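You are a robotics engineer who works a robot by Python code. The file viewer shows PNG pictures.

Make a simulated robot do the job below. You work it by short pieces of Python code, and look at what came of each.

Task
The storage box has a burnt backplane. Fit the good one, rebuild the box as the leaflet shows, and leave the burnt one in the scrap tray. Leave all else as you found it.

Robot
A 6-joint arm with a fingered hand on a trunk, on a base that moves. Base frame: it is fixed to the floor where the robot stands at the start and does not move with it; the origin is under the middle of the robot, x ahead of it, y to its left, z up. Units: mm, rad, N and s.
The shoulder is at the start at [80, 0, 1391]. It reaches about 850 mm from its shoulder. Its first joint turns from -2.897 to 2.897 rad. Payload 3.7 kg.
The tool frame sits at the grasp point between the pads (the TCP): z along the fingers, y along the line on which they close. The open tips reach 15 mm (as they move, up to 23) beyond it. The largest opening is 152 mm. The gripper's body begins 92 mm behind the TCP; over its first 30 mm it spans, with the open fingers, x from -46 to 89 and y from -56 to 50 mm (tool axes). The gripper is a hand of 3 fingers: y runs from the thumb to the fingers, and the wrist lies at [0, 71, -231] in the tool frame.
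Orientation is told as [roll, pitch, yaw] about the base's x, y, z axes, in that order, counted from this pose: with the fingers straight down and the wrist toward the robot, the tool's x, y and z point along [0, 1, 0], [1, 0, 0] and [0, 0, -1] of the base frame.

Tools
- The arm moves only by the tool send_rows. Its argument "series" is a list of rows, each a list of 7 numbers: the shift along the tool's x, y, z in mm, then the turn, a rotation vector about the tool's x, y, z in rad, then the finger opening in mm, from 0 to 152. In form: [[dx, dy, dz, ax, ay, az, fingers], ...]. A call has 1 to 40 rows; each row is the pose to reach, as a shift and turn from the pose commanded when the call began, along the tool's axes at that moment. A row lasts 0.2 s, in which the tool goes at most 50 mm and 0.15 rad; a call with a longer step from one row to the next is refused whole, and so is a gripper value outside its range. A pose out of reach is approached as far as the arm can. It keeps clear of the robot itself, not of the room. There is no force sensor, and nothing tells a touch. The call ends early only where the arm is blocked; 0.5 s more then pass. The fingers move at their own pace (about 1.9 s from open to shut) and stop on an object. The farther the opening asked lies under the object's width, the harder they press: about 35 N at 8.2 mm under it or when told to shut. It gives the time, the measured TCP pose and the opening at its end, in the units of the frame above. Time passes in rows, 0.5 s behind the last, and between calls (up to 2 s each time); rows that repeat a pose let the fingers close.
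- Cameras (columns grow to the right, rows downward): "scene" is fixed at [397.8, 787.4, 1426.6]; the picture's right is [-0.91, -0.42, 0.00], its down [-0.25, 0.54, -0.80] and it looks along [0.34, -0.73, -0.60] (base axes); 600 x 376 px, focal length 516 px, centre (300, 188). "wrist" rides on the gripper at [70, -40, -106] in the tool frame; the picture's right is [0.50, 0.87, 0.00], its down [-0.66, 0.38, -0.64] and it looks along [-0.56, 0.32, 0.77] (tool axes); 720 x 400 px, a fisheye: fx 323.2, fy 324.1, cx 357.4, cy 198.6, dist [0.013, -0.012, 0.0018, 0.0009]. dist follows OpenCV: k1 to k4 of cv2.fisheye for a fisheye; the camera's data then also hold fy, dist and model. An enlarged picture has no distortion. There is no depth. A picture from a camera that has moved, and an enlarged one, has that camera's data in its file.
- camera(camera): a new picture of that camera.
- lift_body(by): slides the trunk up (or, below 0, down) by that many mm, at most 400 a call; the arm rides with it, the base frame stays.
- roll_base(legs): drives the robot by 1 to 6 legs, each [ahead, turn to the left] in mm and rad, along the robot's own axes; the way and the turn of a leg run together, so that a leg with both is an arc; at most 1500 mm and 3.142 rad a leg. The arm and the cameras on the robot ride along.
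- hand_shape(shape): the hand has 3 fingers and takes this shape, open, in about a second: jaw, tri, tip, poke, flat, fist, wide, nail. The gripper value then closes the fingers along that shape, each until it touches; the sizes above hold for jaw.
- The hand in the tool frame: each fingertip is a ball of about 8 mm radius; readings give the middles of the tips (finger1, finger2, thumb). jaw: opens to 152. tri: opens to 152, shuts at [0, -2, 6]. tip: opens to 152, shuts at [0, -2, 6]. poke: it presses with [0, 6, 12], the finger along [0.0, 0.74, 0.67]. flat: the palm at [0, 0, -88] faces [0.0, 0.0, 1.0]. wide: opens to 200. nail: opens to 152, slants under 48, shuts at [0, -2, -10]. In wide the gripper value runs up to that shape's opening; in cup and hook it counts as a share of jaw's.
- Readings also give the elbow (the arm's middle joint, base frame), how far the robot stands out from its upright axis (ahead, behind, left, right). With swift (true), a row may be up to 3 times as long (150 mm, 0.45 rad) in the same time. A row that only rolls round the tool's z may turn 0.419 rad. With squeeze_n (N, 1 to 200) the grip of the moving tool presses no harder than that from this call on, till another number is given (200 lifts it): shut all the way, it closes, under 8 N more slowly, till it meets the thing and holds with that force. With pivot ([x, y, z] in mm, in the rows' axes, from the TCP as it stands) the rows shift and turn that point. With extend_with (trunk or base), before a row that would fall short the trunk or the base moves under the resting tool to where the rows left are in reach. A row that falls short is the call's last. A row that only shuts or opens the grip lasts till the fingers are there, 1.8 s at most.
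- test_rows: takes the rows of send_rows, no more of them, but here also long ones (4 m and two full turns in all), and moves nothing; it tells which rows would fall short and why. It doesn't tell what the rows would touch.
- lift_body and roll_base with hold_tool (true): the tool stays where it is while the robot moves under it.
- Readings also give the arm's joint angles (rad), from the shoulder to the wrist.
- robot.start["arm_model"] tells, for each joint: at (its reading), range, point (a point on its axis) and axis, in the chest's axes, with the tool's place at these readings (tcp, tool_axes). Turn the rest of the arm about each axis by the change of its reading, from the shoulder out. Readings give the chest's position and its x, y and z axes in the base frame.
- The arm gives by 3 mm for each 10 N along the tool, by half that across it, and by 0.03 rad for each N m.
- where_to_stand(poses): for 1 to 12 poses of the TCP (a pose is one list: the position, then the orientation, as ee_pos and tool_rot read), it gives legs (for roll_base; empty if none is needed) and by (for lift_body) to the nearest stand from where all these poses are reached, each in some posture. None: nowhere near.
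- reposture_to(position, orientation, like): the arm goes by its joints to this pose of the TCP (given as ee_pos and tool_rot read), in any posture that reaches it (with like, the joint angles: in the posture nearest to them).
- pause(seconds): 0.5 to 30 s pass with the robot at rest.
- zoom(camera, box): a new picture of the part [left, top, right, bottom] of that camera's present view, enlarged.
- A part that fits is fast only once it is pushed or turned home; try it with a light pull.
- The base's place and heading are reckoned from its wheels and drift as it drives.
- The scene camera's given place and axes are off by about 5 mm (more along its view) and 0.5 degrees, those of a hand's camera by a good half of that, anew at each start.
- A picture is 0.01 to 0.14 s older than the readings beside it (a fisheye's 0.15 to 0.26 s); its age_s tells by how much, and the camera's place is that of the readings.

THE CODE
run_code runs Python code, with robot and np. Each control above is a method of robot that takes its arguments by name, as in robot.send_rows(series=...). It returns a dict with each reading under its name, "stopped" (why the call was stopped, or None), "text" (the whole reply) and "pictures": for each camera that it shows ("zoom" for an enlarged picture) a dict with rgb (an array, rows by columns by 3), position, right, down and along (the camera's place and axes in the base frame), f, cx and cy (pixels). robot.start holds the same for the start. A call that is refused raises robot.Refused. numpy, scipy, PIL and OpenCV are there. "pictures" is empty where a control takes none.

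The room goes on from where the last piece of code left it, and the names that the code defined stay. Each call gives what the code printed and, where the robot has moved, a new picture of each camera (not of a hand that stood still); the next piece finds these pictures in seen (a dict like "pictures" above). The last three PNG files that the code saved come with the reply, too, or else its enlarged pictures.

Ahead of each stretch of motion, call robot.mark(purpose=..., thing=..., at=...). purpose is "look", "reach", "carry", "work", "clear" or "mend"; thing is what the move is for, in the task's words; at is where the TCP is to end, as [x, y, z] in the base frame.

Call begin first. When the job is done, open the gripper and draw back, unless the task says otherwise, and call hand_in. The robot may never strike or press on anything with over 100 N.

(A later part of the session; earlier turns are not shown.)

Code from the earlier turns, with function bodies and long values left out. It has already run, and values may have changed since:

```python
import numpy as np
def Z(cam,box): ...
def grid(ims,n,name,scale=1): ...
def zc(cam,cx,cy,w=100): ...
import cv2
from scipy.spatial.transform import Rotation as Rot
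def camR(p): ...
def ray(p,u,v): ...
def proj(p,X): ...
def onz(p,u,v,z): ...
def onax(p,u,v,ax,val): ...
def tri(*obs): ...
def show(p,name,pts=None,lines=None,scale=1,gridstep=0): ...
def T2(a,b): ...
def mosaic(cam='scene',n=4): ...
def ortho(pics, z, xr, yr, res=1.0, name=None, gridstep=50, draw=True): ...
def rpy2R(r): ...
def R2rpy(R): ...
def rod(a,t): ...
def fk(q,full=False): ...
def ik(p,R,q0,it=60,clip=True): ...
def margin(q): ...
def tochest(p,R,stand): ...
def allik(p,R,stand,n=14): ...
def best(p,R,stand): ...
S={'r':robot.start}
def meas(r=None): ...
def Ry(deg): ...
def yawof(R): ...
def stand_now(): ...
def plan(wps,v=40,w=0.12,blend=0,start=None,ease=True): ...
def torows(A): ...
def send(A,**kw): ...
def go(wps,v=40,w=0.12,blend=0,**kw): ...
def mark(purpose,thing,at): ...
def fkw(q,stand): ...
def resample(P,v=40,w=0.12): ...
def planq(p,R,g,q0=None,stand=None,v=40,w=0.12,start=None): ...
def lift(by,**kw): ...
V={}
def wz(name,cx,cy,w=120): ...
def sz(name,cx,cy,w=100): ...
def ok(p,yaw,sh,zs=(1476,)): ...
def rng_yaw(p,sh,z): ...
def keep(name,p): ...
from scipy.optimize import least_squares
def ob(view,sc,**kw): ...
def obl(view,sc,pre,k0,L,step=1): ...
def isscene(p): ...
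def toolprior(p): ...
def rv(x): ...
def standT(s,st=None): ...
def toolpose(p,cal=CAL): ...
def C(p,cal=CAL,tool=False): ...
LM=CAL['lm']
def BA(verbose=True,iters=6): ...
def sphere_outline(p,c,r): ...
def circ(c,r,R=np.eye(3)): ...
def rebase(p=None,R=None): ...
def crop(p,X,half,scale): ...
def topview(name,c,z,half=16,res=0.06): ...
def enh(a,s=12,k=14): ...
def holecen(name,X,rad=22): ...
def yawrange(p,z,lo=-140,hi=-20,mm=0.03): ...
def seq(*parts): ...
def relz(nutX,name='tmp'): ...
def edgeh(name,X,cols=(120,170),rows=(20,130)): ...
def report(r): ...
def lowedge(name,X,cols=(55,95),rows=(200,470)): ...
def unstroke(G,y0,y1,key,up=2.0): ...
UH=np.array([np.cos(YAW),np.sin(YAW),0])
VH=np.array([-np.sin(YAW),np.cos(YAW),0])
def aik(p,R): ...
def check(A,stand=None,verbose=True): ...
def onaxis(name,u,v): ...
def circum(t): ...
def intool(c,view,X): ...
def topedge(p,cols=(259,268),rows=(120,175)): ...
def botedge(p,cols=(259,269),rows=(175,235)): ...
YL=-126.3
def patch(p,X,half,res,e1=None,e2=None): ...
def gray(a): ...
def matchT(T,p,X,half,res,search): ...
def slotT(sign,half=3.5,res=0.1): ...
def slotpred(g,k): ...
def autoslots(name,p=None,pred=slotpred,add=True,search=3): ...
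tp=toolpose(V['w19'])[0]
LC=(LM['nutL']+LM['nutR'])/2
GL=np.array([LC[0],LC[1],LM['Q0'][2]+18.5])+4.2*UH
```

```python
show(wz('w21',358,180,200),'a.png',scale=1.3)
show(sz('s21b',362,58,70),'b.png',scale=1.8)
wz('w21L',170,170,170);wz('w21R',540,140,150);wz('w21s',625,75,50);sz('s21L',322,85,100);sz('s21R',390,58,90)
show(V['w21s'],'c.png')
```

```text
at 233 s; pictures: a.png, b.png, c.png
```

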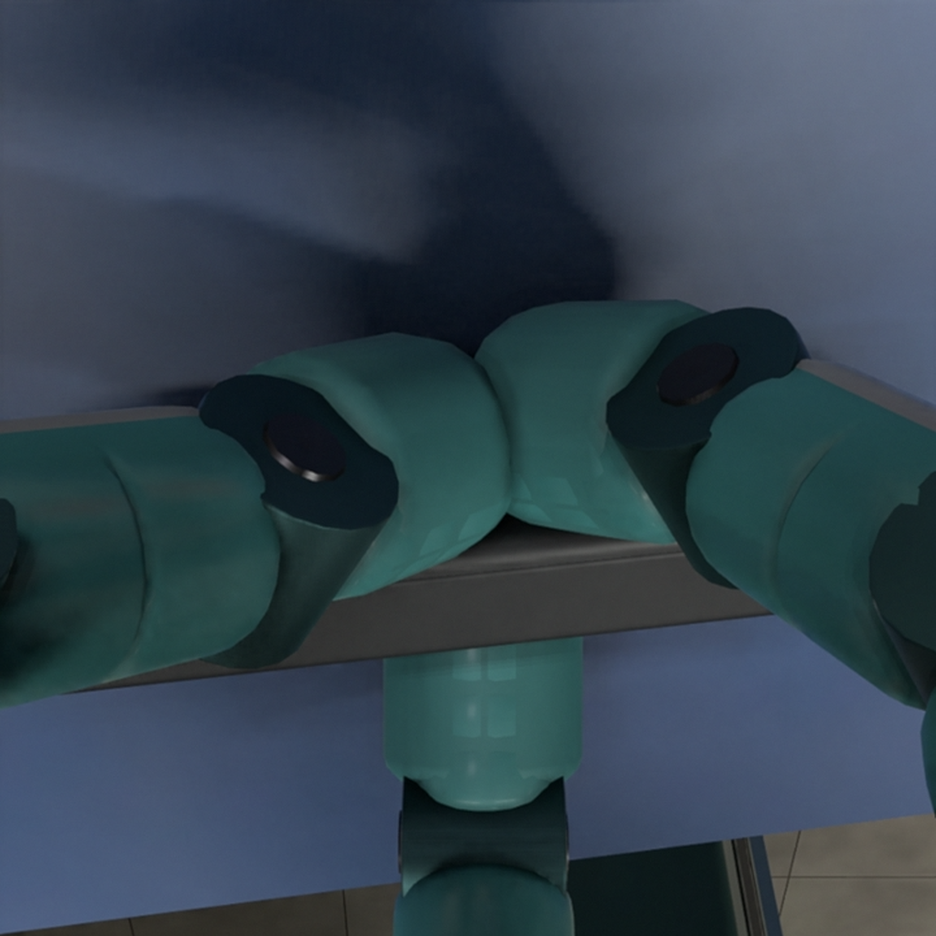

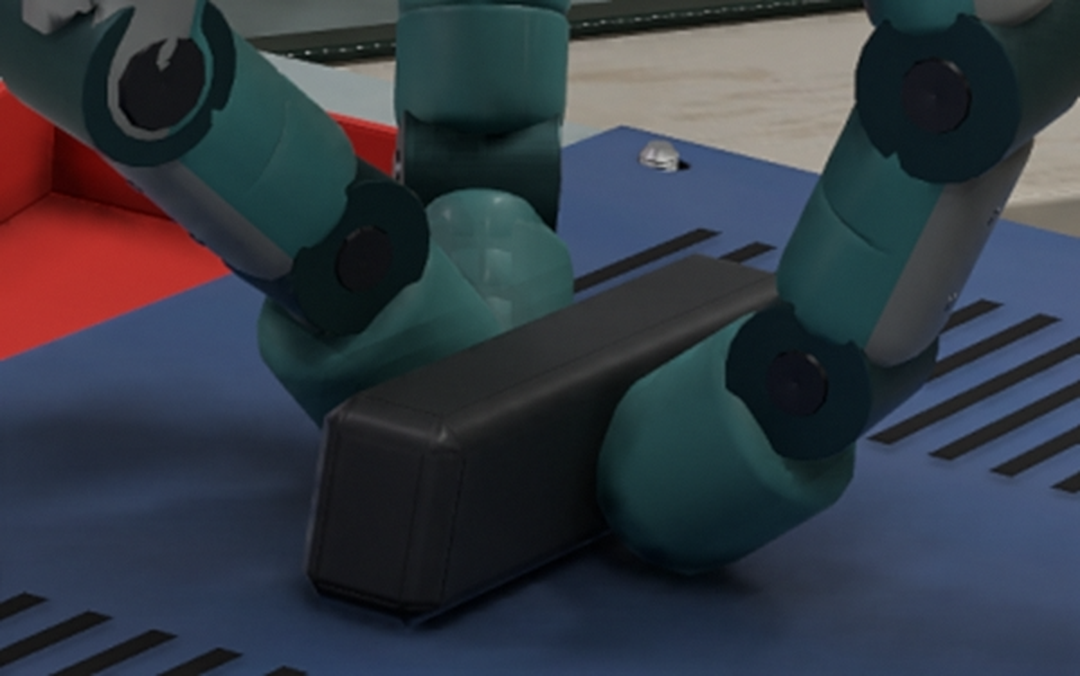

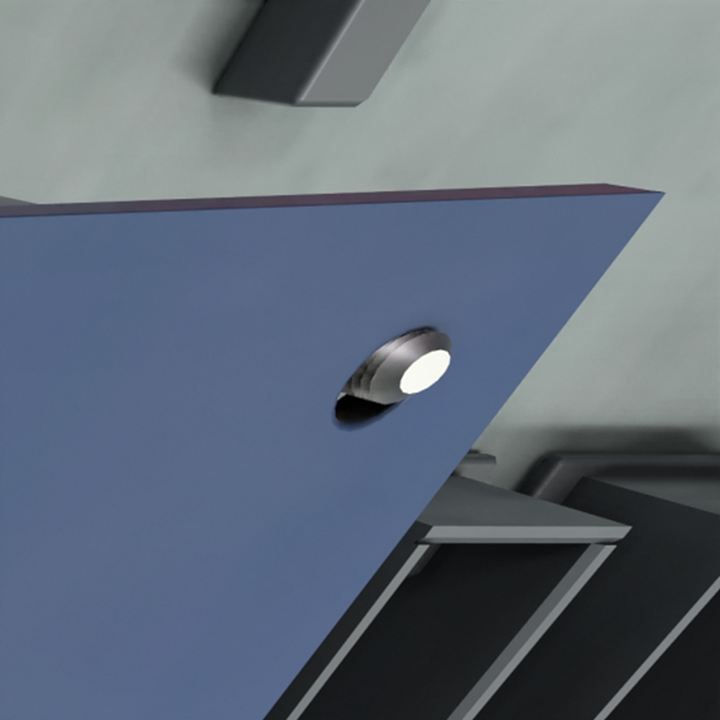

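```python
ZL=1042.3
def slothome(g,k):
    v={'L':133.6,'R':64.1,'M':-64.1,'Q':-133.6}[g];return LIDC+v*VH+(k-5.5)*7.48*UH
sl=[(k,LM[k]) for k in LM if k[0] in 'LRMQ' and k[1:].isdigit()]
LIDC=np.array([LC[0],LC[1],ZL])
for g in 'LRMQ': print(g,np.mean([[(X-LIDC)@UH-(int(k[1:])-5.5)*7.48,(X-LIDC)@VH,X[2]] for k,X in sl if k[0]==g],0))
LIDM={}
for g in 'LRMQ':
    m=np.mean([[(X-LIDC)@UH-(int(k[1:])-5.5)*7.48,(X-LIDC)@VH] for k,X in sl if k[0]==g],0)
    for k in range(12): LIDM[g+str(k)]=np.array([m[0]+(k-5.5)*7.48,m[1],0])
RB=np.array([UH,VH,[0,0,1.]]).T
def fitpose(obs,t0,R0_):
    def f(x):
        R=rv(x[3:])@R0_;return np.concatenate([proj(p,t0+x[:3]+R@m)-uv for p,m,uv in obs])
    s=least_squares(f,np.zeros(6),x_scale=[1,1,1,.01,.01,.01],loss='soft_l1',f_scale=1.5);x=s.x
    return t0+x[:3],rv(x[3:])@R0_,np.sqrt(np.mean(s.fun**2))
def matchT2(T,p,X,R,half,res,search):
    I,ok=patch(p,X,half+search,res,R[:,0],R[:,1])
    if not ok: return None
    m=cv2.matchTemplate(gray(I),T,cv2.TM_CCOEFF_NORMED);j,i=np.unravel_index(m.argmax(),m.shape)
    if min(i,j)<1 or i>m.shape[1]-2 or j>m.shape[0]-2: return None
    di=0.5*(m[j,i-1]-m[j,i+1])/(m[j,i-1]-2*m[j,i]+m[j,i+1]);dj=0.5*(m[j-1,i]-m[j+1,i])/(m[j-1,i]-2*m[j,i]+m[j+1,i])
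    return X+((i+di)*res-search)*R[:,0]+((j+dj)*res-search)*R[:,1],m.max()
def lidpose(ps,t,R):
    for it in range(2):
        obs=[]
        for p in ps:
            for k,m in LIDM.items():
                r=matchT2(slotT(1 if k[0] in 'LM' else -1),p,t+R@m,R,3.5,0.1,3.2)
                if r and r[1]>0.92: obs.append((p,m,proj(p,r[0])))
        t,R,e=fitpose(obs,t,R)
    print('lid',t,'tilt about u,v,z',np.degrees(Rot.from_matrix(RB.T@R).as_rotvec()),'n',len(obs),'rms %.2f'%e)
    return t,R
HOLE={'L':RB.T@(LM['nutL']-LIDC)*[1,1,0],'R':RB.T@(LM['nutR']-LIDC)*[1,1,0]};print(HOLE)
keep('w21full',robot.camera(camera='wrist')['pictures']['wrist']);p=C('w21full')
t,R,e=fitpose([(p,LIDM['L11'],(75,143)),(p,LIDM['R11'],(197,118)),(p,LIDM['M11'],(497,96)),(p,LIDM['Q11'],(595,101)),(p,HOLE['L'],(121,275)),(p,HOLE['R'],(630,77))],LIDC+[0,0,28],RB)
tl,Rl=lidpose([C('w21L'),C('w21R')],t,R);lidpose([C('s21L'),C('s21R')],tl,Rl)
print('hole R',tl+Rl@HOLE['R'],'hole L',tl+Rl@HOLE['L'])
tp,Rp=toolpose(V['w21']);print('lid centre rel tcp (u,v,z)',RB.T@(tl-tp))
```

```text
L [  -0.37  134.97 1042.26]
R [  -0.22   65.23 1042.28]
M [   0.15  -65.07 1042.24]
Q [   0.33 -135.   1042.25]
{'L': array([-60.27, 161.88,   0.  ]), 'R': array([  60.27, -161.88,    0.  ])}
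lid [ 639.56   29.85 1072.04] tilt about u,v,z [ 8.71 -1.07  0.4 ] n 29 rms 0.39
lid [ 638.04   32.12 1072.86] tilt about u,v,z [ 8.9  -1.1   0.45] n 37 rms 0.09
hole R [ 683.28 -135.63 1048.68] hole L [ 595.85  195.32 1095.41]
lid centre rel tcp (u,v,z) [ -9.55   2.88 -17.13]
at 233 s; pictures: none, as the robot has not moved
```

```python
mark('mend','lid',[649.5,25.4,1090])
send(plan([([649.5,25.4,1090.0],)],v=2.5))
print(S['r']['fingertips'])
wz('w22L',170,170,170);wz('w22R',540,140,150);wz('w22s',625,75,50)
tl,Rl=lidpose([C('w22L'),C('w22R')],tl,Rl);print('hole R',tl+Rl@HOLE['R'])
show(V['w22s'],'c.png')
```

```text
t 234.5  pos [ 649.7   24.4 1089.5] yaw -126.4 err [ 0.2 -1.  -0.5] [ 0.1 -0.1 -0.1] gap 16.2 trunk 1420.9
[[4.4, 3.2, 5.6], [-20.2, 11.8, 5.8], [0.3, -6.7, -0.7]]
Traceback (most recent call last):
  File "code66", line 5, in <module>
    tl,Rl=lidpose([C('w22L'),C('w22R')],tl,Rl);print('hole R',tl+Rl@HOLE['R'])
          ~~~~~~~^^^^^^^^^^^^^^^^^^^^^^^^^^^^^
  File "code65", line 31, in lidpose
    t,R,e=fitpose(obs,t,R)
          ~~~~~~~^^^^^^^^^
  File "code65", line 15, in fitpose
    s=least_squares(f,np.zeros(6),x_scale=[1,1,1,.01,.01,.01],loss='soft_l1',f_scale=1.5);x=s.x
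  File "code65", line 14, in f
    R=rv(x[3:])@R0_;return np.concatenate([proj(p,t0+x[:3]+R@m)-uv for p,m,uv in obs])
                           ~~~~~~~~~~~~~~^^^^^^^^^^^^^^^^^^^^^^^^^^^^^^^^^^^^^^^^^^^^^
ValueError: need at least one array to concatenate
at 235 s; pictures: scene, wrist, 273_zoom.png, 274_zoom.png, 275_zoom.png
```

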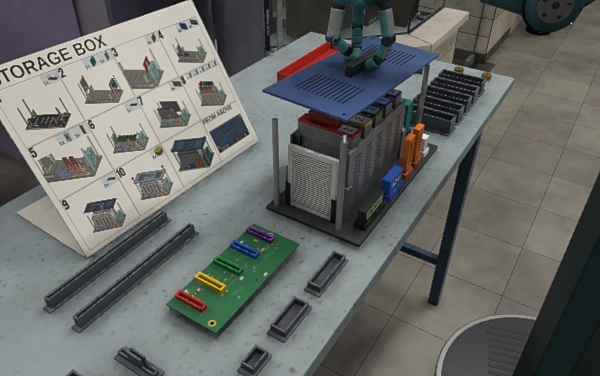

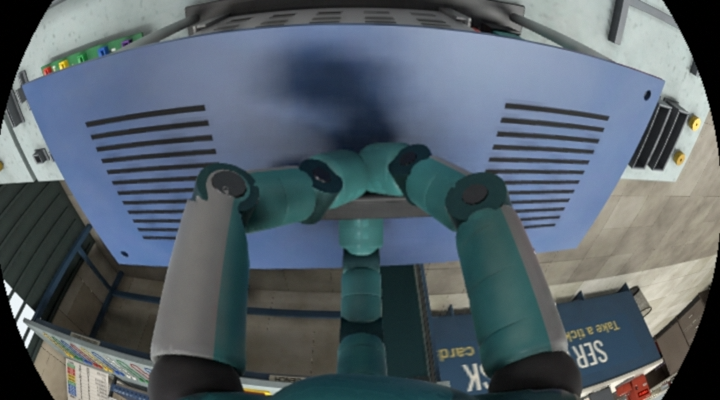

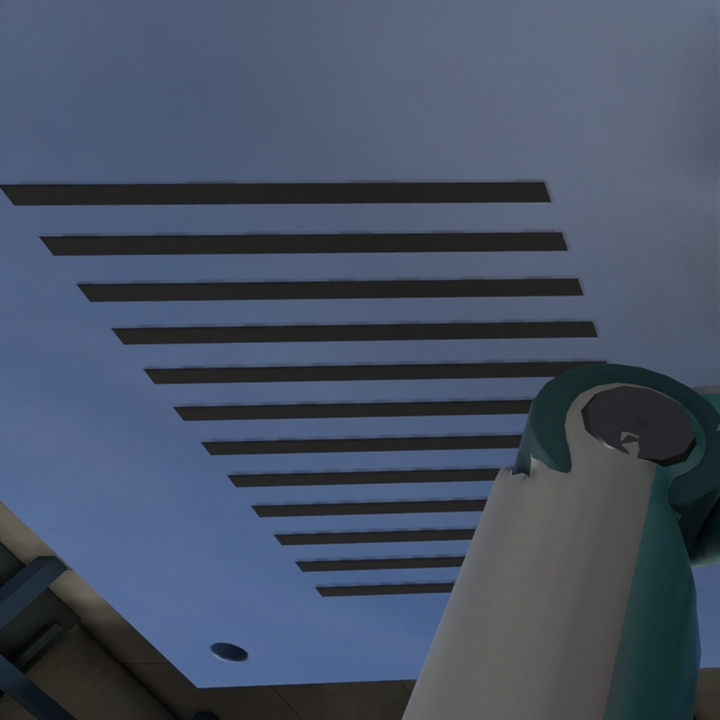

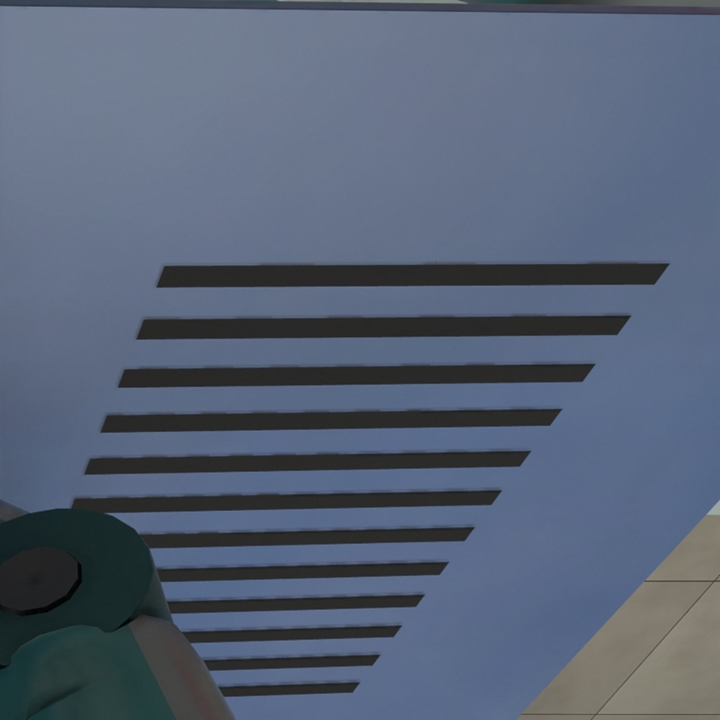

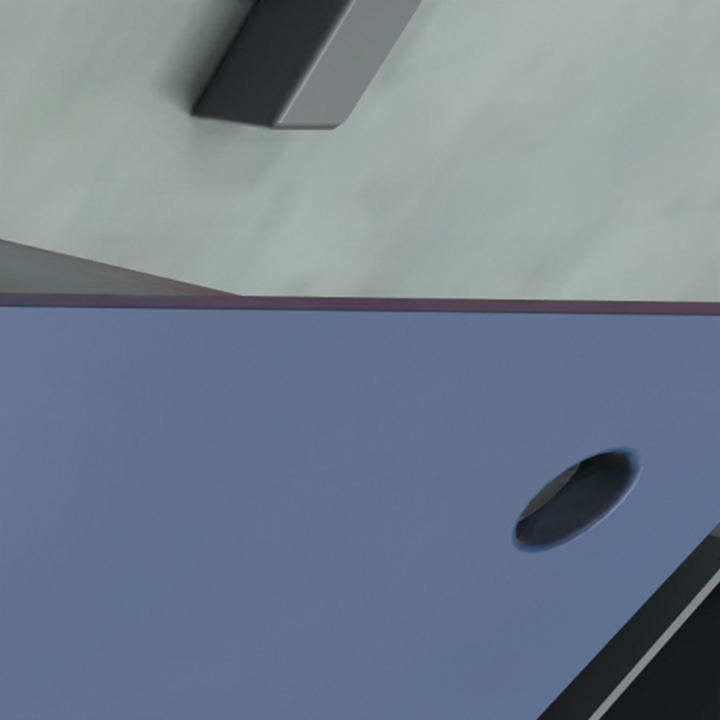

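```python
keep('w22full',seen['wrist']);p=C('w22full')
t,R,e=fitpose([(p,LIDM['L11'],(86,124)),(p,LIDM['R11'],(204,108)),(p,LIDM['M11'],(506,106)),(p,LIDM['Q11'],(608,118)),(p,HOLE['L'],(124,254)),(p,HOLE['R'],(647,95))],LIDC+[0,0,28],RB)
tl,Rl=lidpose([C('w22L'),C('w22R')],t,R)
tp,Rp=toolpose(V['w22L']);print('lid centre rel tcp (u,v,z)',RB.T@(tl-tp))
def carrypose(tp,Rp,tl,Rl,tt,Rt):
    D=Rt@Rl.T;return tt+D@(tp-tl),D@Rp
REST=np.array([714.5,-390,876.2+4])
pr,Rr=carrypose(tp,Rp,tl,Rl,REST,RB);print(pr,np.degrees(R2rpy(Rr)))
rebase(tp,Rp)
A=seq(('m',[(tp+[0,0,14],Rr),([pr[0]-10,-200,1100],),(pr+[0,0,190],)],dict(v=34,blend=1.0)))
check(A)
for z in (1421,1300,1280,1260): print(z,[round(best(pr+[0,0,d],Rr,stand_now()[:3]+(z,))[1],2) for d in (0,30,60,190)])
```

```text
lid [ 640.69   27.68 1072.19] tilt about u,v,z [ 3.76 -2.33 -1.37] n 30 rms 0.48
lid centre rel tcp (u,v,z) [ -9.47   2.2  -17.34]
[ 724.55 -391.95  897.24] [  -0.13   -4.32 -124.98]
rows 16 min margin 0.25 at 6 max joint step 0.12
1421 [-9, -9, -9, np.float64(0.37)]
1300 [-9, np.float64(0.49), np.float64(0.4), np.float64(0.16)]
1280 [np.float64(0.43), np.float64(0.43), np.float64(0.35), np.float64(0.14)]
1260 [np.float64(0.46), np.float64(0.37), np.float64(0.3), np.float64(0.12)]
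at 235 s; pictures: none, as the robot has not moved
```

```python
mark('carry','lid',pr)
A=seq(('m',[(tp+[0,0,14],Rr),([pr[0]-10,-200,1102],),(pr+[0,10,195],),(pr+[0,0,165],)],dict(v=34,blend=1.0)))
if check(A):
    send(A);lift(-145)
    wz('w23L',170,170,170);wz('w23R',540,140,150)
    tp2,Rp2=toolpose(V['w23L'])
    tl2,Rl2=lidpose([C('w23L'),C('w23R')],tp2+Rp2@Rp.T@(tl-tp),Rp2@Rp.T@Rl)
    print(S['r']['fingertips'])
```

```text
rows 16 min margin 0.25 at 6 max joint step 0.14
t 238.2  pos [ 725.8 -392.8 1063.5] yaw -125.0 err [ 1.2 -0.9  1.3] [-0.   0.1  0. ] gap 16.2 trunk 1420.6
t 240.6  pos [ 722.7 -392.4  919. ] yaw -125.0 err [-1.9 -0.5  1.8] [-0.1  0.   0. ] gap 16.3 trunk 1276.2
lid [ 712.35 -390.49  897.93] tilt about u,v,z [-1.31  0.23 -0.77] n 32 rms 0.51
[[3.8, 3.2, 4.5], [-20.2, 11.7, 6.9], [-0.2, -6.3, -1.0]]
at 241 s; pictures: scene, wrist, 279_zoom.png, 280_zoom.png
```

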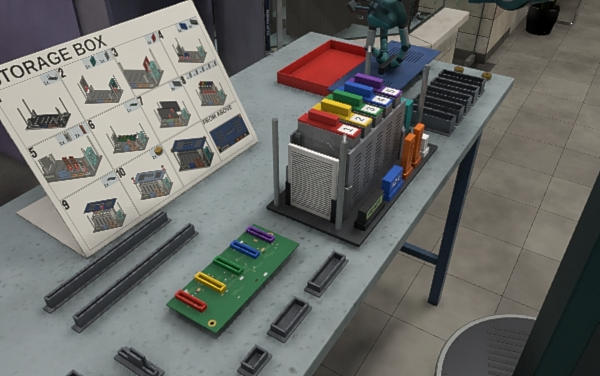

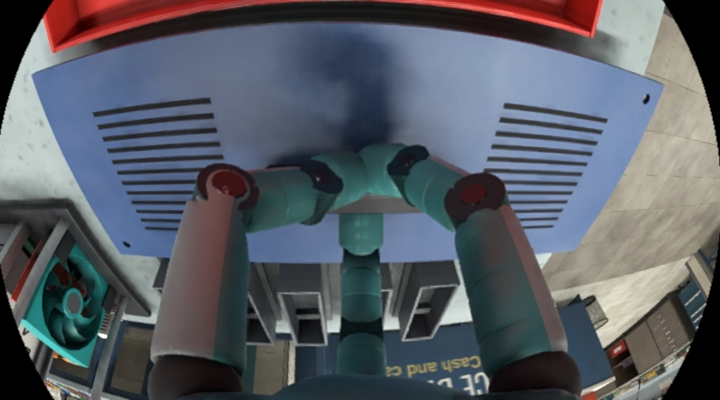

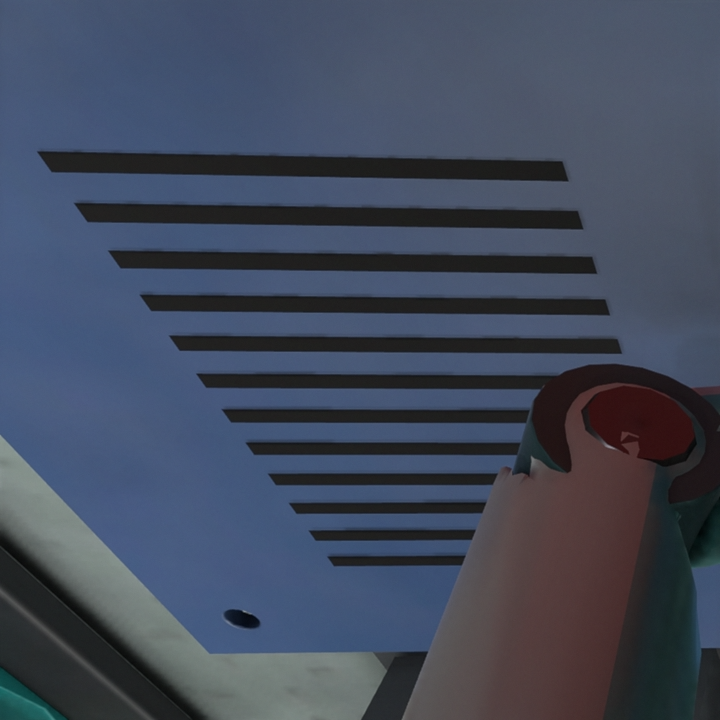

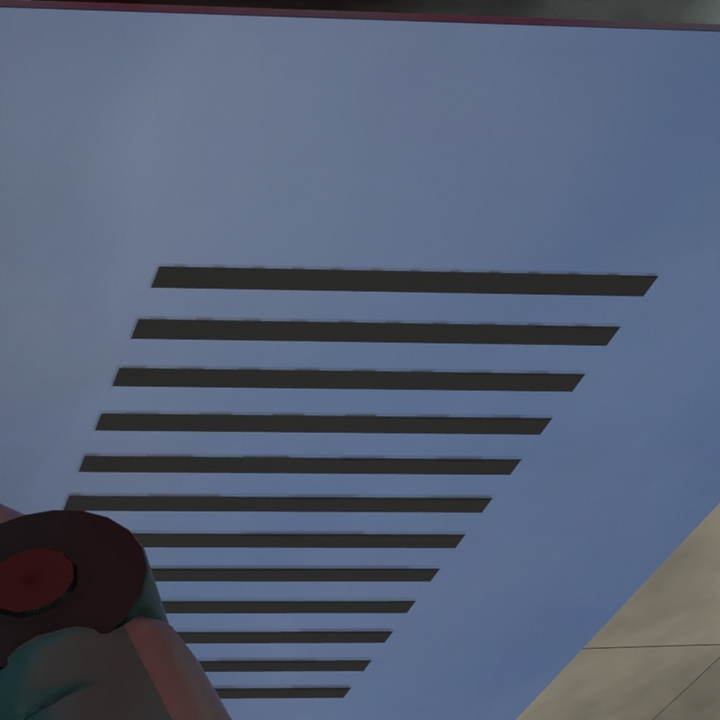

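```python
p0=S['cmd'][0].copy()
send(seq(('m',[(p0+[1,0,-10],)],dict(v=7)),('m',[(p0+[1,0,-18.5],)],dict(v=4))))
wz('w24L',170,170,170);wz('w24R',540,140,150)
tl3,Rl3=lidpose([C('w24L'),C('w24R')],tl2+[1,0,-18],RB)
print(toolpose(V['w24L'])[0])
```

```text
t 242.0  pos [ 725.1 -391.2  901.4] yaw -125.0 err [-0.5  0.7  2.7] [ 0.1 -0.1  0. ] gap 16.2 trunk 1276.2
lid [ 714.17 -389.44  880.15] tilt about u,v,z [-0.01 -0.06 -0.94] n 31 rms 0.42
[ 724.52 -391.33  900.84]
at 242 s; pictures: scene, wrist, 283_zoom.png, 284_zoom.png
```

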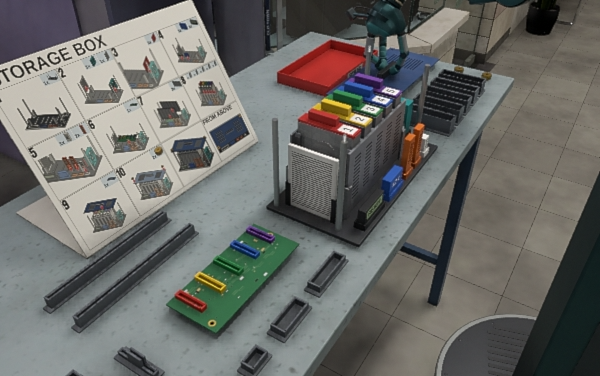

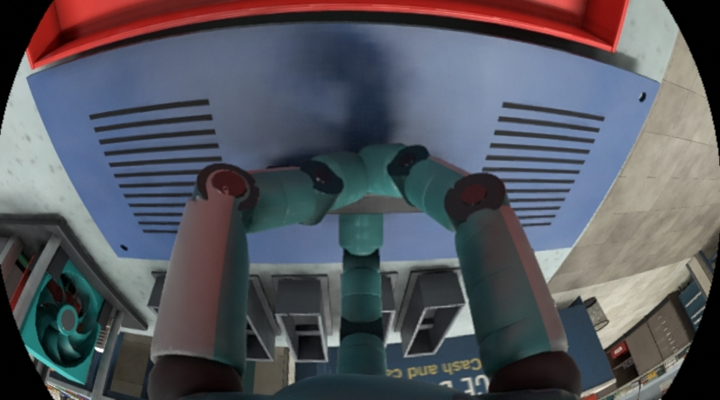

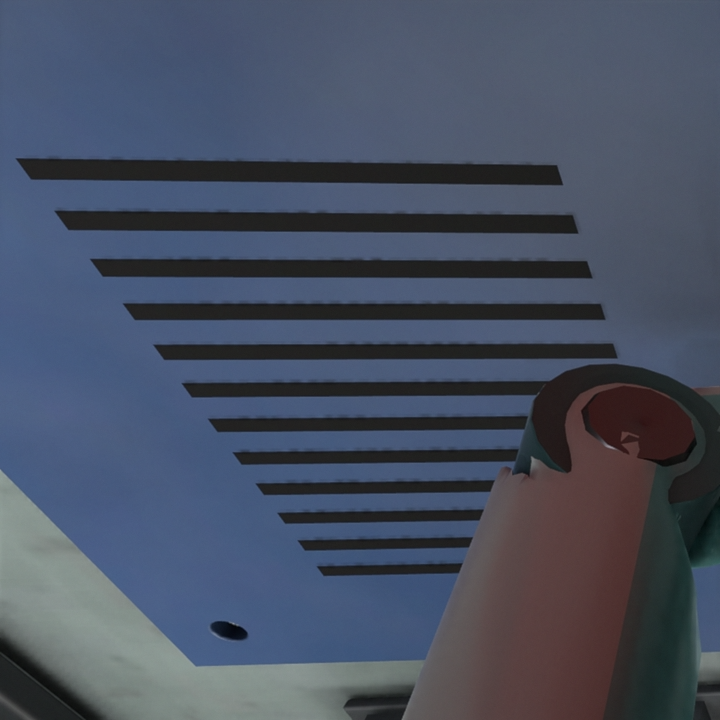

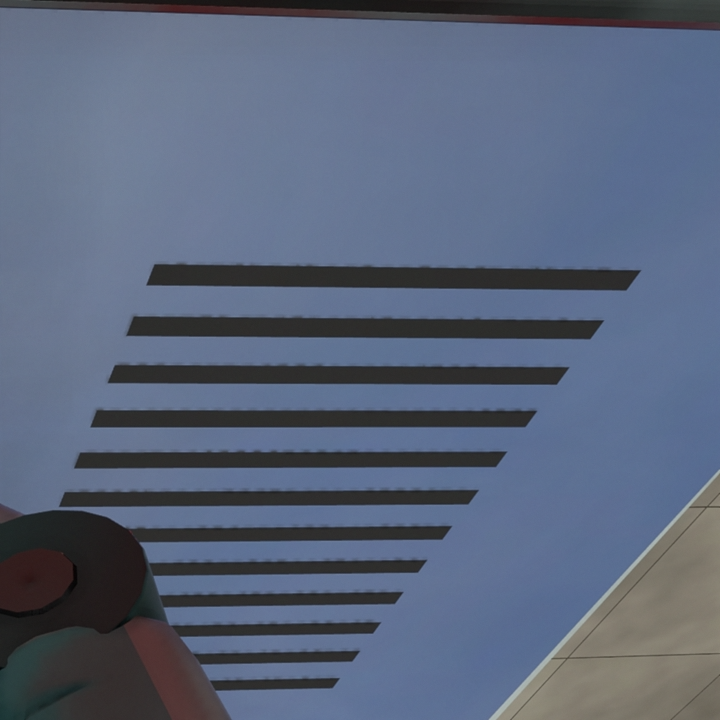

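```python
mark('clear','lid',S['cmd'][0]+[0,0,200])
send(seq(('g',52)),squeeze_n=3)
print(S['r']['fingertips'])
lift(198)
wz('w25L',230,110,150);wz('w25R',480,110,150)
keep('w25full',robot.camera(camera='wrist')['pictures']['wrist'])
show(sz('s25',350,105,120),'a.png',scale=2)
show(wz('w25d',130,200,140),'b.png',scale=1.3)
```

```text
t 243.2  pos [ 723.5 -391.2  899.3] yaw -125.0 err [-2.1  0.7  0.6] [0.  0.1 0. ] gap 53.5 trunk 1276.2
[[30.6, 17.9, 6.5], [-30.6, 16.6, 5.9], [0.4, -34.9, 6.3]]
t 246.0  pos [ 723.7 -391.8 1096.7] yaw -125.0 err [-1.9  0.1 -0. ] [0.  0.1 0. ] gap 53.3 trunk 1469.1
at 246 s; pictures: scene, wrist, a.png, b.png
```

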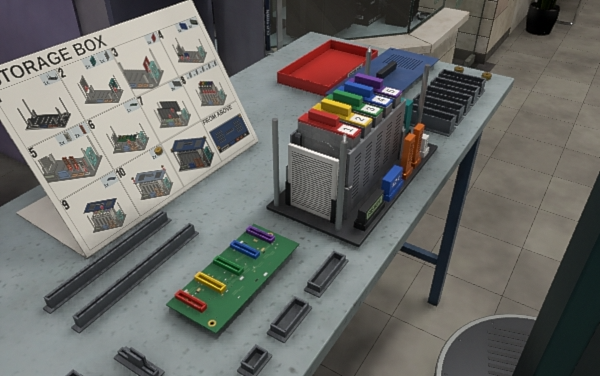

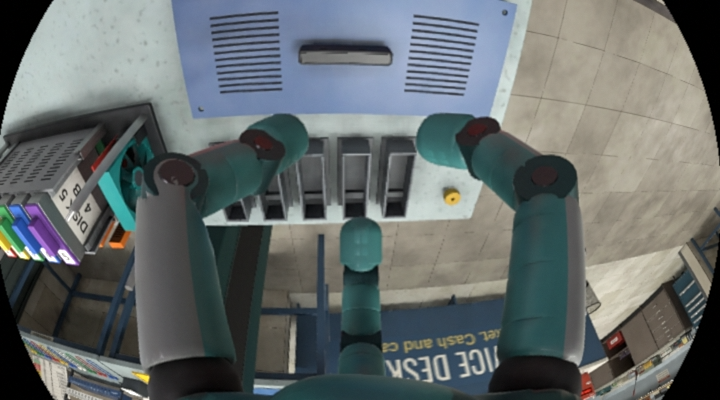

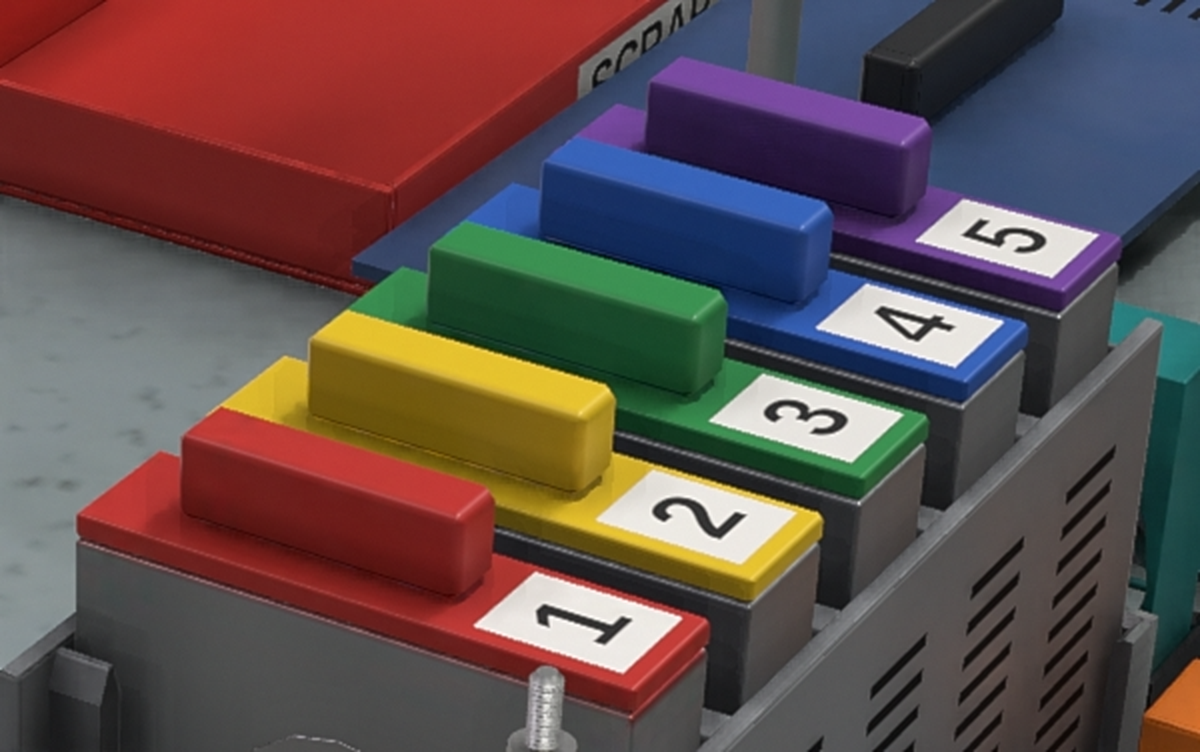

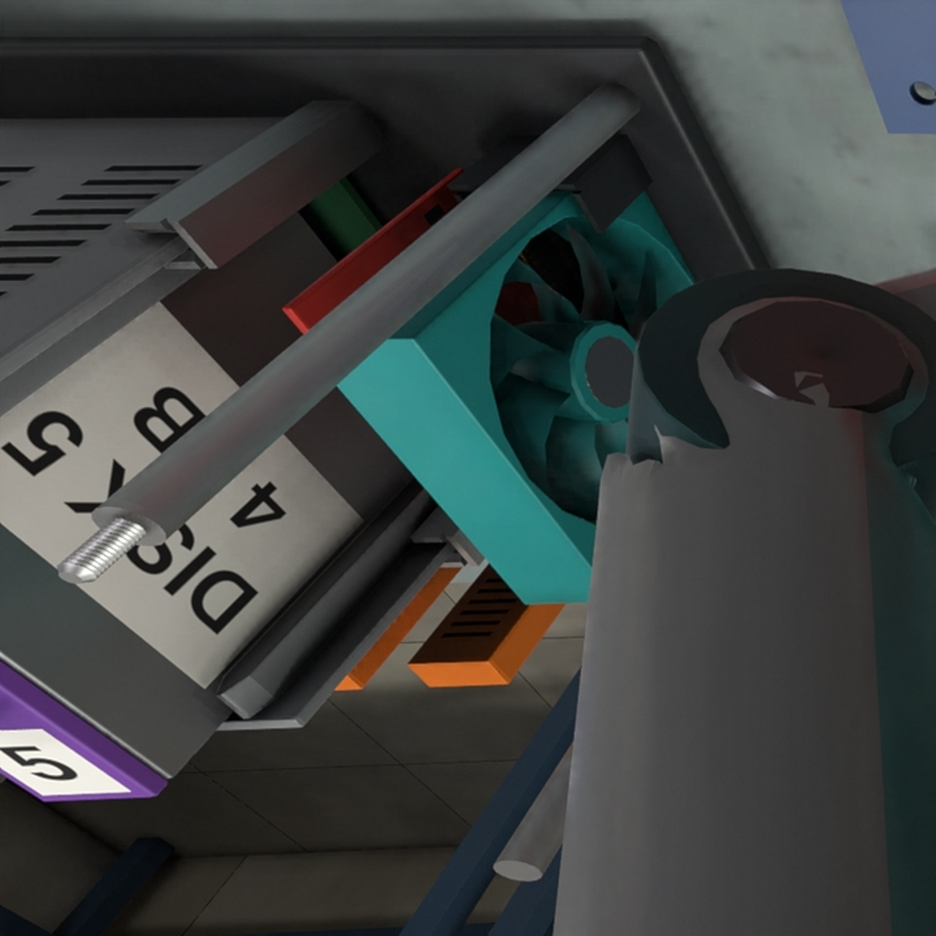

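```python
show(wz('w25e',55,235,70),'a.png',scale=1.3);print(V['w25e']['f'])
show(wz('w25h',345,178,170),'b.png',scale=1.5)
wz('w25L',245,55,130);wz('w25R',450,55,130)
tl4,Rl4=lidpose([C('w25L'),C('w25R')],tl3,Rl3)
```

```text
1097.8
lid [ 715.79 -390.81  879.39] tilt about u,v,z [ 0.04  0.18 -1.5 ] n 48 rms 0.34
at 246 s; pictures: a.png, b.png
```

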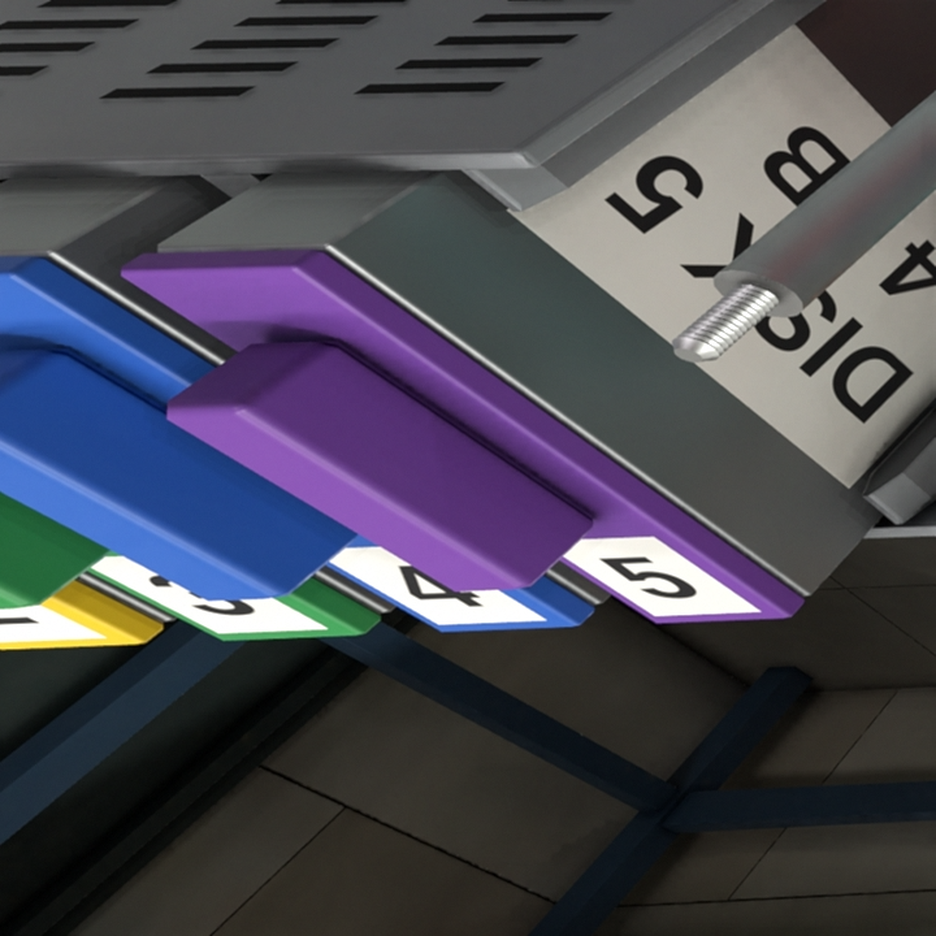

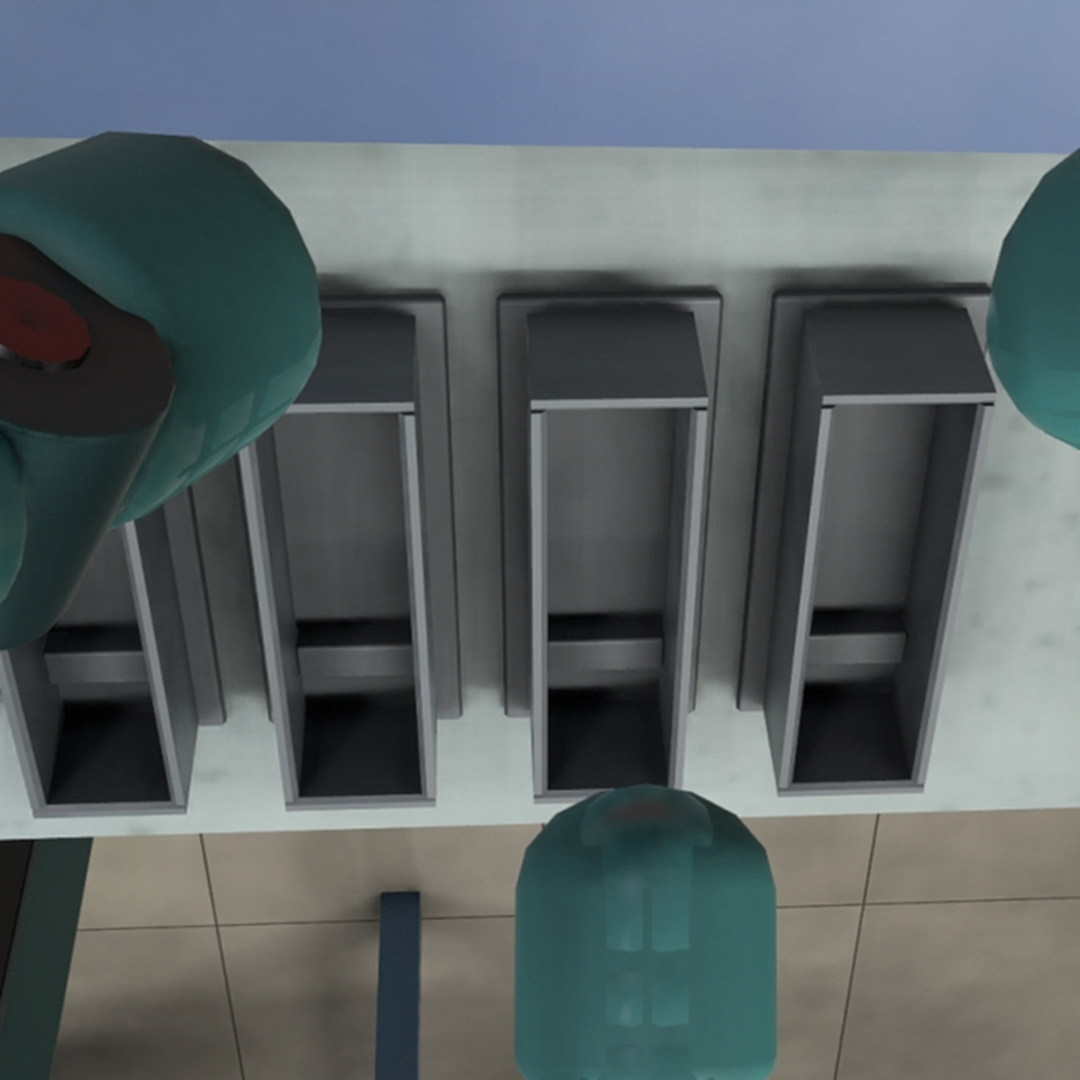

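```python
ob('w25h',1.5,H5BL=(821,395),H5BR=(995,392),H5FL=(778,797),H5FR=(923,793),H4BL=(530,401),H4BR=(708,398),H4FL=(534,804),H3BR=(414,403),H3FL=(286,810),H3FR=(436,807),H2FL=(33,817),H2FR=(186,813))
ob('w25e',1.3,d5BR=(646,537),d5FR=(761,612),d5FL=(650,617),d4FL=(440,626),d4FR=(549,622),d3FL=(222,635),d3FR=(328,630),studR=(692,348))
ob('s25',2,d5BL=(917,243),d5BR=(960,199),d5FR=(1099,234),d5FL=(1053,277),d4BL=(817,328),d4BR=(866,283),d4FR=(1004,320),d4FL=(955,368),d3BL=(710,421),d3BR=(762,373),d3FR=(903,413),d3FL=(851,464),d2BL=(596,520),d2BR=(651,470),d2FR=(796,511),d2FL=(742,566),d1BL=(474,625),d1BR=(536,571),d1FR=(683,617),d1FL=(622,676))
BA()
O=np.array([641.3,31.8,0])
def B(X): return RB.T@(np.array(X)-O)
def W(u,v=None,z=None): return O+RB@np.array([u,v,z] if v is not None else u,float)
for k in sorted(LM):
    if k[0] in 'dH' or k.startswith(('stud','nut')): print(k,B(LM[k]),end=' | ')
zd=np.mean([LM[k][2] for k in LM if k[0]=='d']);p=C('s25');print('\nzd',zd)
for nm,uv in dict(l1BL=(474,625),l1BR=(536,571),l1FR=(683,617),l1FL=(622,676),l2FL=(742,566),capFL=(633,696),capBL=(78,515),capBR=(163,451),capFR=(710,620),hFLbot=(460,597),hBLbot=(184,514)).items(): print(nm,B(onz(p,uv[0]/2,uv[1]/2,zd)))
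a=onz(p,460/2,597/2,zd);print('handle top',onax(p,461/2,517/2,1,a[1]))
p=C('w25e');a=onz(p,335/1.3,340/1.3,zd);print(B(a),B(onz(p,593/1.3,520/1.3,zd)),B(onz(p,255/1.3,343/1.3,zd)),B(onax(p,241/1.3,411/1.3,1,a[1])))
```

```text
it 1 chi img 88.6 562 prior 95.0 he [ 0.38 -3.01 -0.33] [ 0.02 -0.07 -0.15] sd [0.37 0.35 1.81] [0.04 0.05 0.04]
sc [-17.64   7.39  -2.75] [-0.35  0.33  1.12]
stands {0: ([-3.2, 11.9], 1.45)}
w14 [('lidBR', 2.4)]
H1FR [-103.79 -276.99  893.91] | H2BL [   4.31 -299.11  893.28] | H2BR [   4.36 -332.26  893.61] | H2FL [-103.72 -298.97  893.48] | H2FR [-103.51 -332.07  893.74] | H3BR [   4.6  -387.23  893.9 ] | H3FL [-103.51 -354.    893.71] | H3FR [-103.5  -387.17  893.9 ] | H4BL [   4.66 -408.78  893.62] | H4BR [   4.67 -442.    893.82] | H4FL [-103.69 -408.94  893.74] | H5BL [   4.76 -463.68  893.51] | H5BR [   4.66 -496.85  893.43] | H5FL [-103.7  -464.07  893.54] | H5FR [-103.85 -497.23  893.53] | d3FL [ -47.49   29.8  1019.52] | d3FR [ -47.      9.78 1019.81] | d4FL [ -47.33  -10.17 1019.6 ] | d4FR [ -47.05  -30.67 1019.81] | d5BR [ -20.61  -69.41 1019.88] | d5FL [ -47.04  -49.68 1019.89] | d5FR [ -46.92  -70.37 1019.68] | nutL [ -60.31  161.82 1056.94] | nutR [  60.2  -162.31 1056.93] | studR [  60.62 -162.81 1049.51] | 
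zd 1019.741416007528
l1BL [ -21.23  109.68 1019.74]
l1BR [ -21.2    89.59 1019.74]
l1FR [ -47.23   89.7  1019.74]
l1FL [ -47.65  110.76 1019.74]
l2FL [ -47.68   70.33 1019.74]
capFL [ -51.82  115.09 1019.74]
capBL [  48.86  113.98 1019.74]
capBR [  48.8    88.32 1019.74]
capFR [ -51.16   88.23 1019.74]
hFLbot [ -15.18  103.3  1019.74]
hBLbot [  34.84  104.38 1019.74]
handle top [ 638.13  136.14 1033.76]
[  34.5   -65.   1019.74] [ -15.06  -64.43 1019.74] [  34.31  -52.88 1019.74] [  34.03  -65.06 1034.36]
at 246 s; pictures: none, as the robot has not moved
```

```python
DV=[None,100.,60.,20.,-20.,-60.];HV=[None,-260.5,-315.6,-370.5,-425.4,-480.4];HU=-49.5;DU=-1.0
YD=143.7
def gdrive(i): return W(4.0,DV[i]-5.5,1035.0)
HANDPTS=np.array([[45,26,10],[-45,26,10],[0,-52,10],[65,38,-35],[-65,38,-35],[0,-75,-35],[85,-50,-95],[0,0,16]])
def lowest(A):
    return [round(float((HANDPTS@R.T+p)[:,2].min())) for p,R,g in A]
P=gdrive(1)+[0,0,55]
A=planq(P,YD,32,w=0.14)
for (p,R,g),lo in zip(A,lowest(A)): print(B(p).round(0),np.degrees(R2rpy(R)).round(0),lo,end=' | ')
check(A)
for z in (1477,1450,1430): print(z,[round(best(gdrive(1)+[0,0,d],Ry(YD),stand_now()[:3]+(z,))[1],2) for d in (0,10,30,55,100,170)])
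```

```text
[ 135. -409. 1096.] [   2.   -5. -122.] 1080 | [ 144. -404. 1095.] [   5.   -7. -117.] 1078 | [ 155. -396. 1094.] [   8.  -10. -111.] 1076 | [ 166. -387. 1095.] [  11.  -13. -105.] 1074 | [ 177. -376. 1096.] [ 14. -16. -98.] 1072 | [ 188. -364. 1097.] [ 16. -19. -92.] 1071 | [ 198. -350. 1099.] [ 17. -22. -86.] 1071 | [ 208. -335. 1102.] [ 19. -26. -79.] 1071 | [ 216. -318. 1105.] [ 19. -29. -73.] 1071 | [ 224. -300. 1107.] [ 20. -32. -65.] 1072 | [ 231. -280. 1110.] [ 19. -36. -58.] 1072 | [ 236. -259. 1113.] [ 18. -39. -50.] 1073 | [ 240. -238. 1115.] [ 16. -41. -42.] 1074 | [ 242. -215. 1117.] [ 14. -44. -33.] 1074 | [ 243. -192. 1119.] [ 11. -46. -24.] 1075 | [ 242. -169. 1120.] [  7. -48. -14.] 1075 | [ 239. -146. 1121.] [  3. -48.  -3.] 1075 | [ 234. -123. 1121.] [ -1. -49.   7.] 1075 | [ 228. -100. 1121.] [ -6. -48.  18.] 1075 | [ 221.  -77. 1120.] [-10. -48.  28.] 1075 | [ 211.  -56. 1119.] [-14. -46.  38.] 1074 | [ 201.  -36. 1117.] [-17. -44.  48.] 1074 | [ 189.  -16. 1114.] [-19. -41.  57.] 1073 | [ 176.    2. 1112.] [-21. -38.  65.] 1072 | [ 162.   18. 1109.] [-22. -35.  73.] 1071 | [ 148.   33. 1106.] [-23. -32.  80.] 1070 | [ 132.   46. 1102.] [-22. -28.  87.] 1069 | [ 117.   58. 1099.] [-22. -25.  94.] 1069 | [ 102.   67. 1096.] [-21. -21. 100.] 1068 | [  86.   75. 1093.] [-19. -18. 107.] 1068 | [  71.   82. 1091.] [-17. -14. 113.] 1069 | [  56.   87. 1089.] [-14. -11. 119.] 1070 | [  42.   91. 1088.] [-11.  -8. 125.] 1071 | [  28.   93. 1088.] [ -8.  -5. 131.] 1072 | [  16.   94. 1088.] [ -4.  -2. 137.] 1072 | [   7.   94. 1089.] [ -1.  -1. 142.] 1073 | [   4.   95. 1090.] [ -0.   0. 144.] 1074 | rows 37 min margin 0.48 at 0 max joint step 0.11
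1477 [-9, -9, np.float64(0.49), np.float64(0.51), np.float64(0.39), np.float64(0.25)]
1450 [np.float64(0.46), np.float64(0.53), np.float64(0.5), np.float64(0.43), np.float64(0.33), np.float64(0.21)]
1430 [np.float64(0.54), np.float64(0.5), np.float64(0.45), np.float64(0.38), np.float64(0.29), np.float64(0.18)]
at 246 s; pictures: none, as the robot has not moved
```

```python
p=C(dict(seen['scene']))
a=B(onz(p,258,143,861));print(a,B(onz(p,88,256,861)))
o,d=ray(p,193.5,0);ob_,db=B(o),RB.T@d;print('leaflet top',ob_+db*(a[1]-ob_[1])/db[1])
n=len(A);A=[(p_-UH*70*np.sin(np.pi*(i+1)/n)**1.5+[0,0,12*np.sin(np.pi*(i+1)/n)],R,g) for i,(p_,R,g) in enumerate(A)]
A[-1]=(P,Ry(YD),32)
if check(A):
    mark('reach','drive 1',P);send(A,squeeze_n=30);lift(-25)
    show(wz('w26',358,160,200),'a.png',scale=1.5)
    show(sz('s26',335,105,100),'b.png',scale=1.5)
```

```text
[216.69   3.19 861.  ] [240.   415.21 861.  ]
leaflet top [ 352.58    3.19 1128.48]
rows 37 min margin 0.11 at 17 max joint step 0.11
t 253.8  pos [ 654.9  125.6 1090.6] yaw 143.9 err [-0.7  0.3  0.6] [-0.   0.2  0.2] gap 31.0 trunk 1469.1
t 254.8  pos [ 654.6  125.3 1066.3] yaw 143.8 err [-1.   0.   1.3] [0.1 0.2 0.1] gap 31.0 trunk 1447.6
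at 255 s; pictures: scene, wrist, a.png, b.png
```

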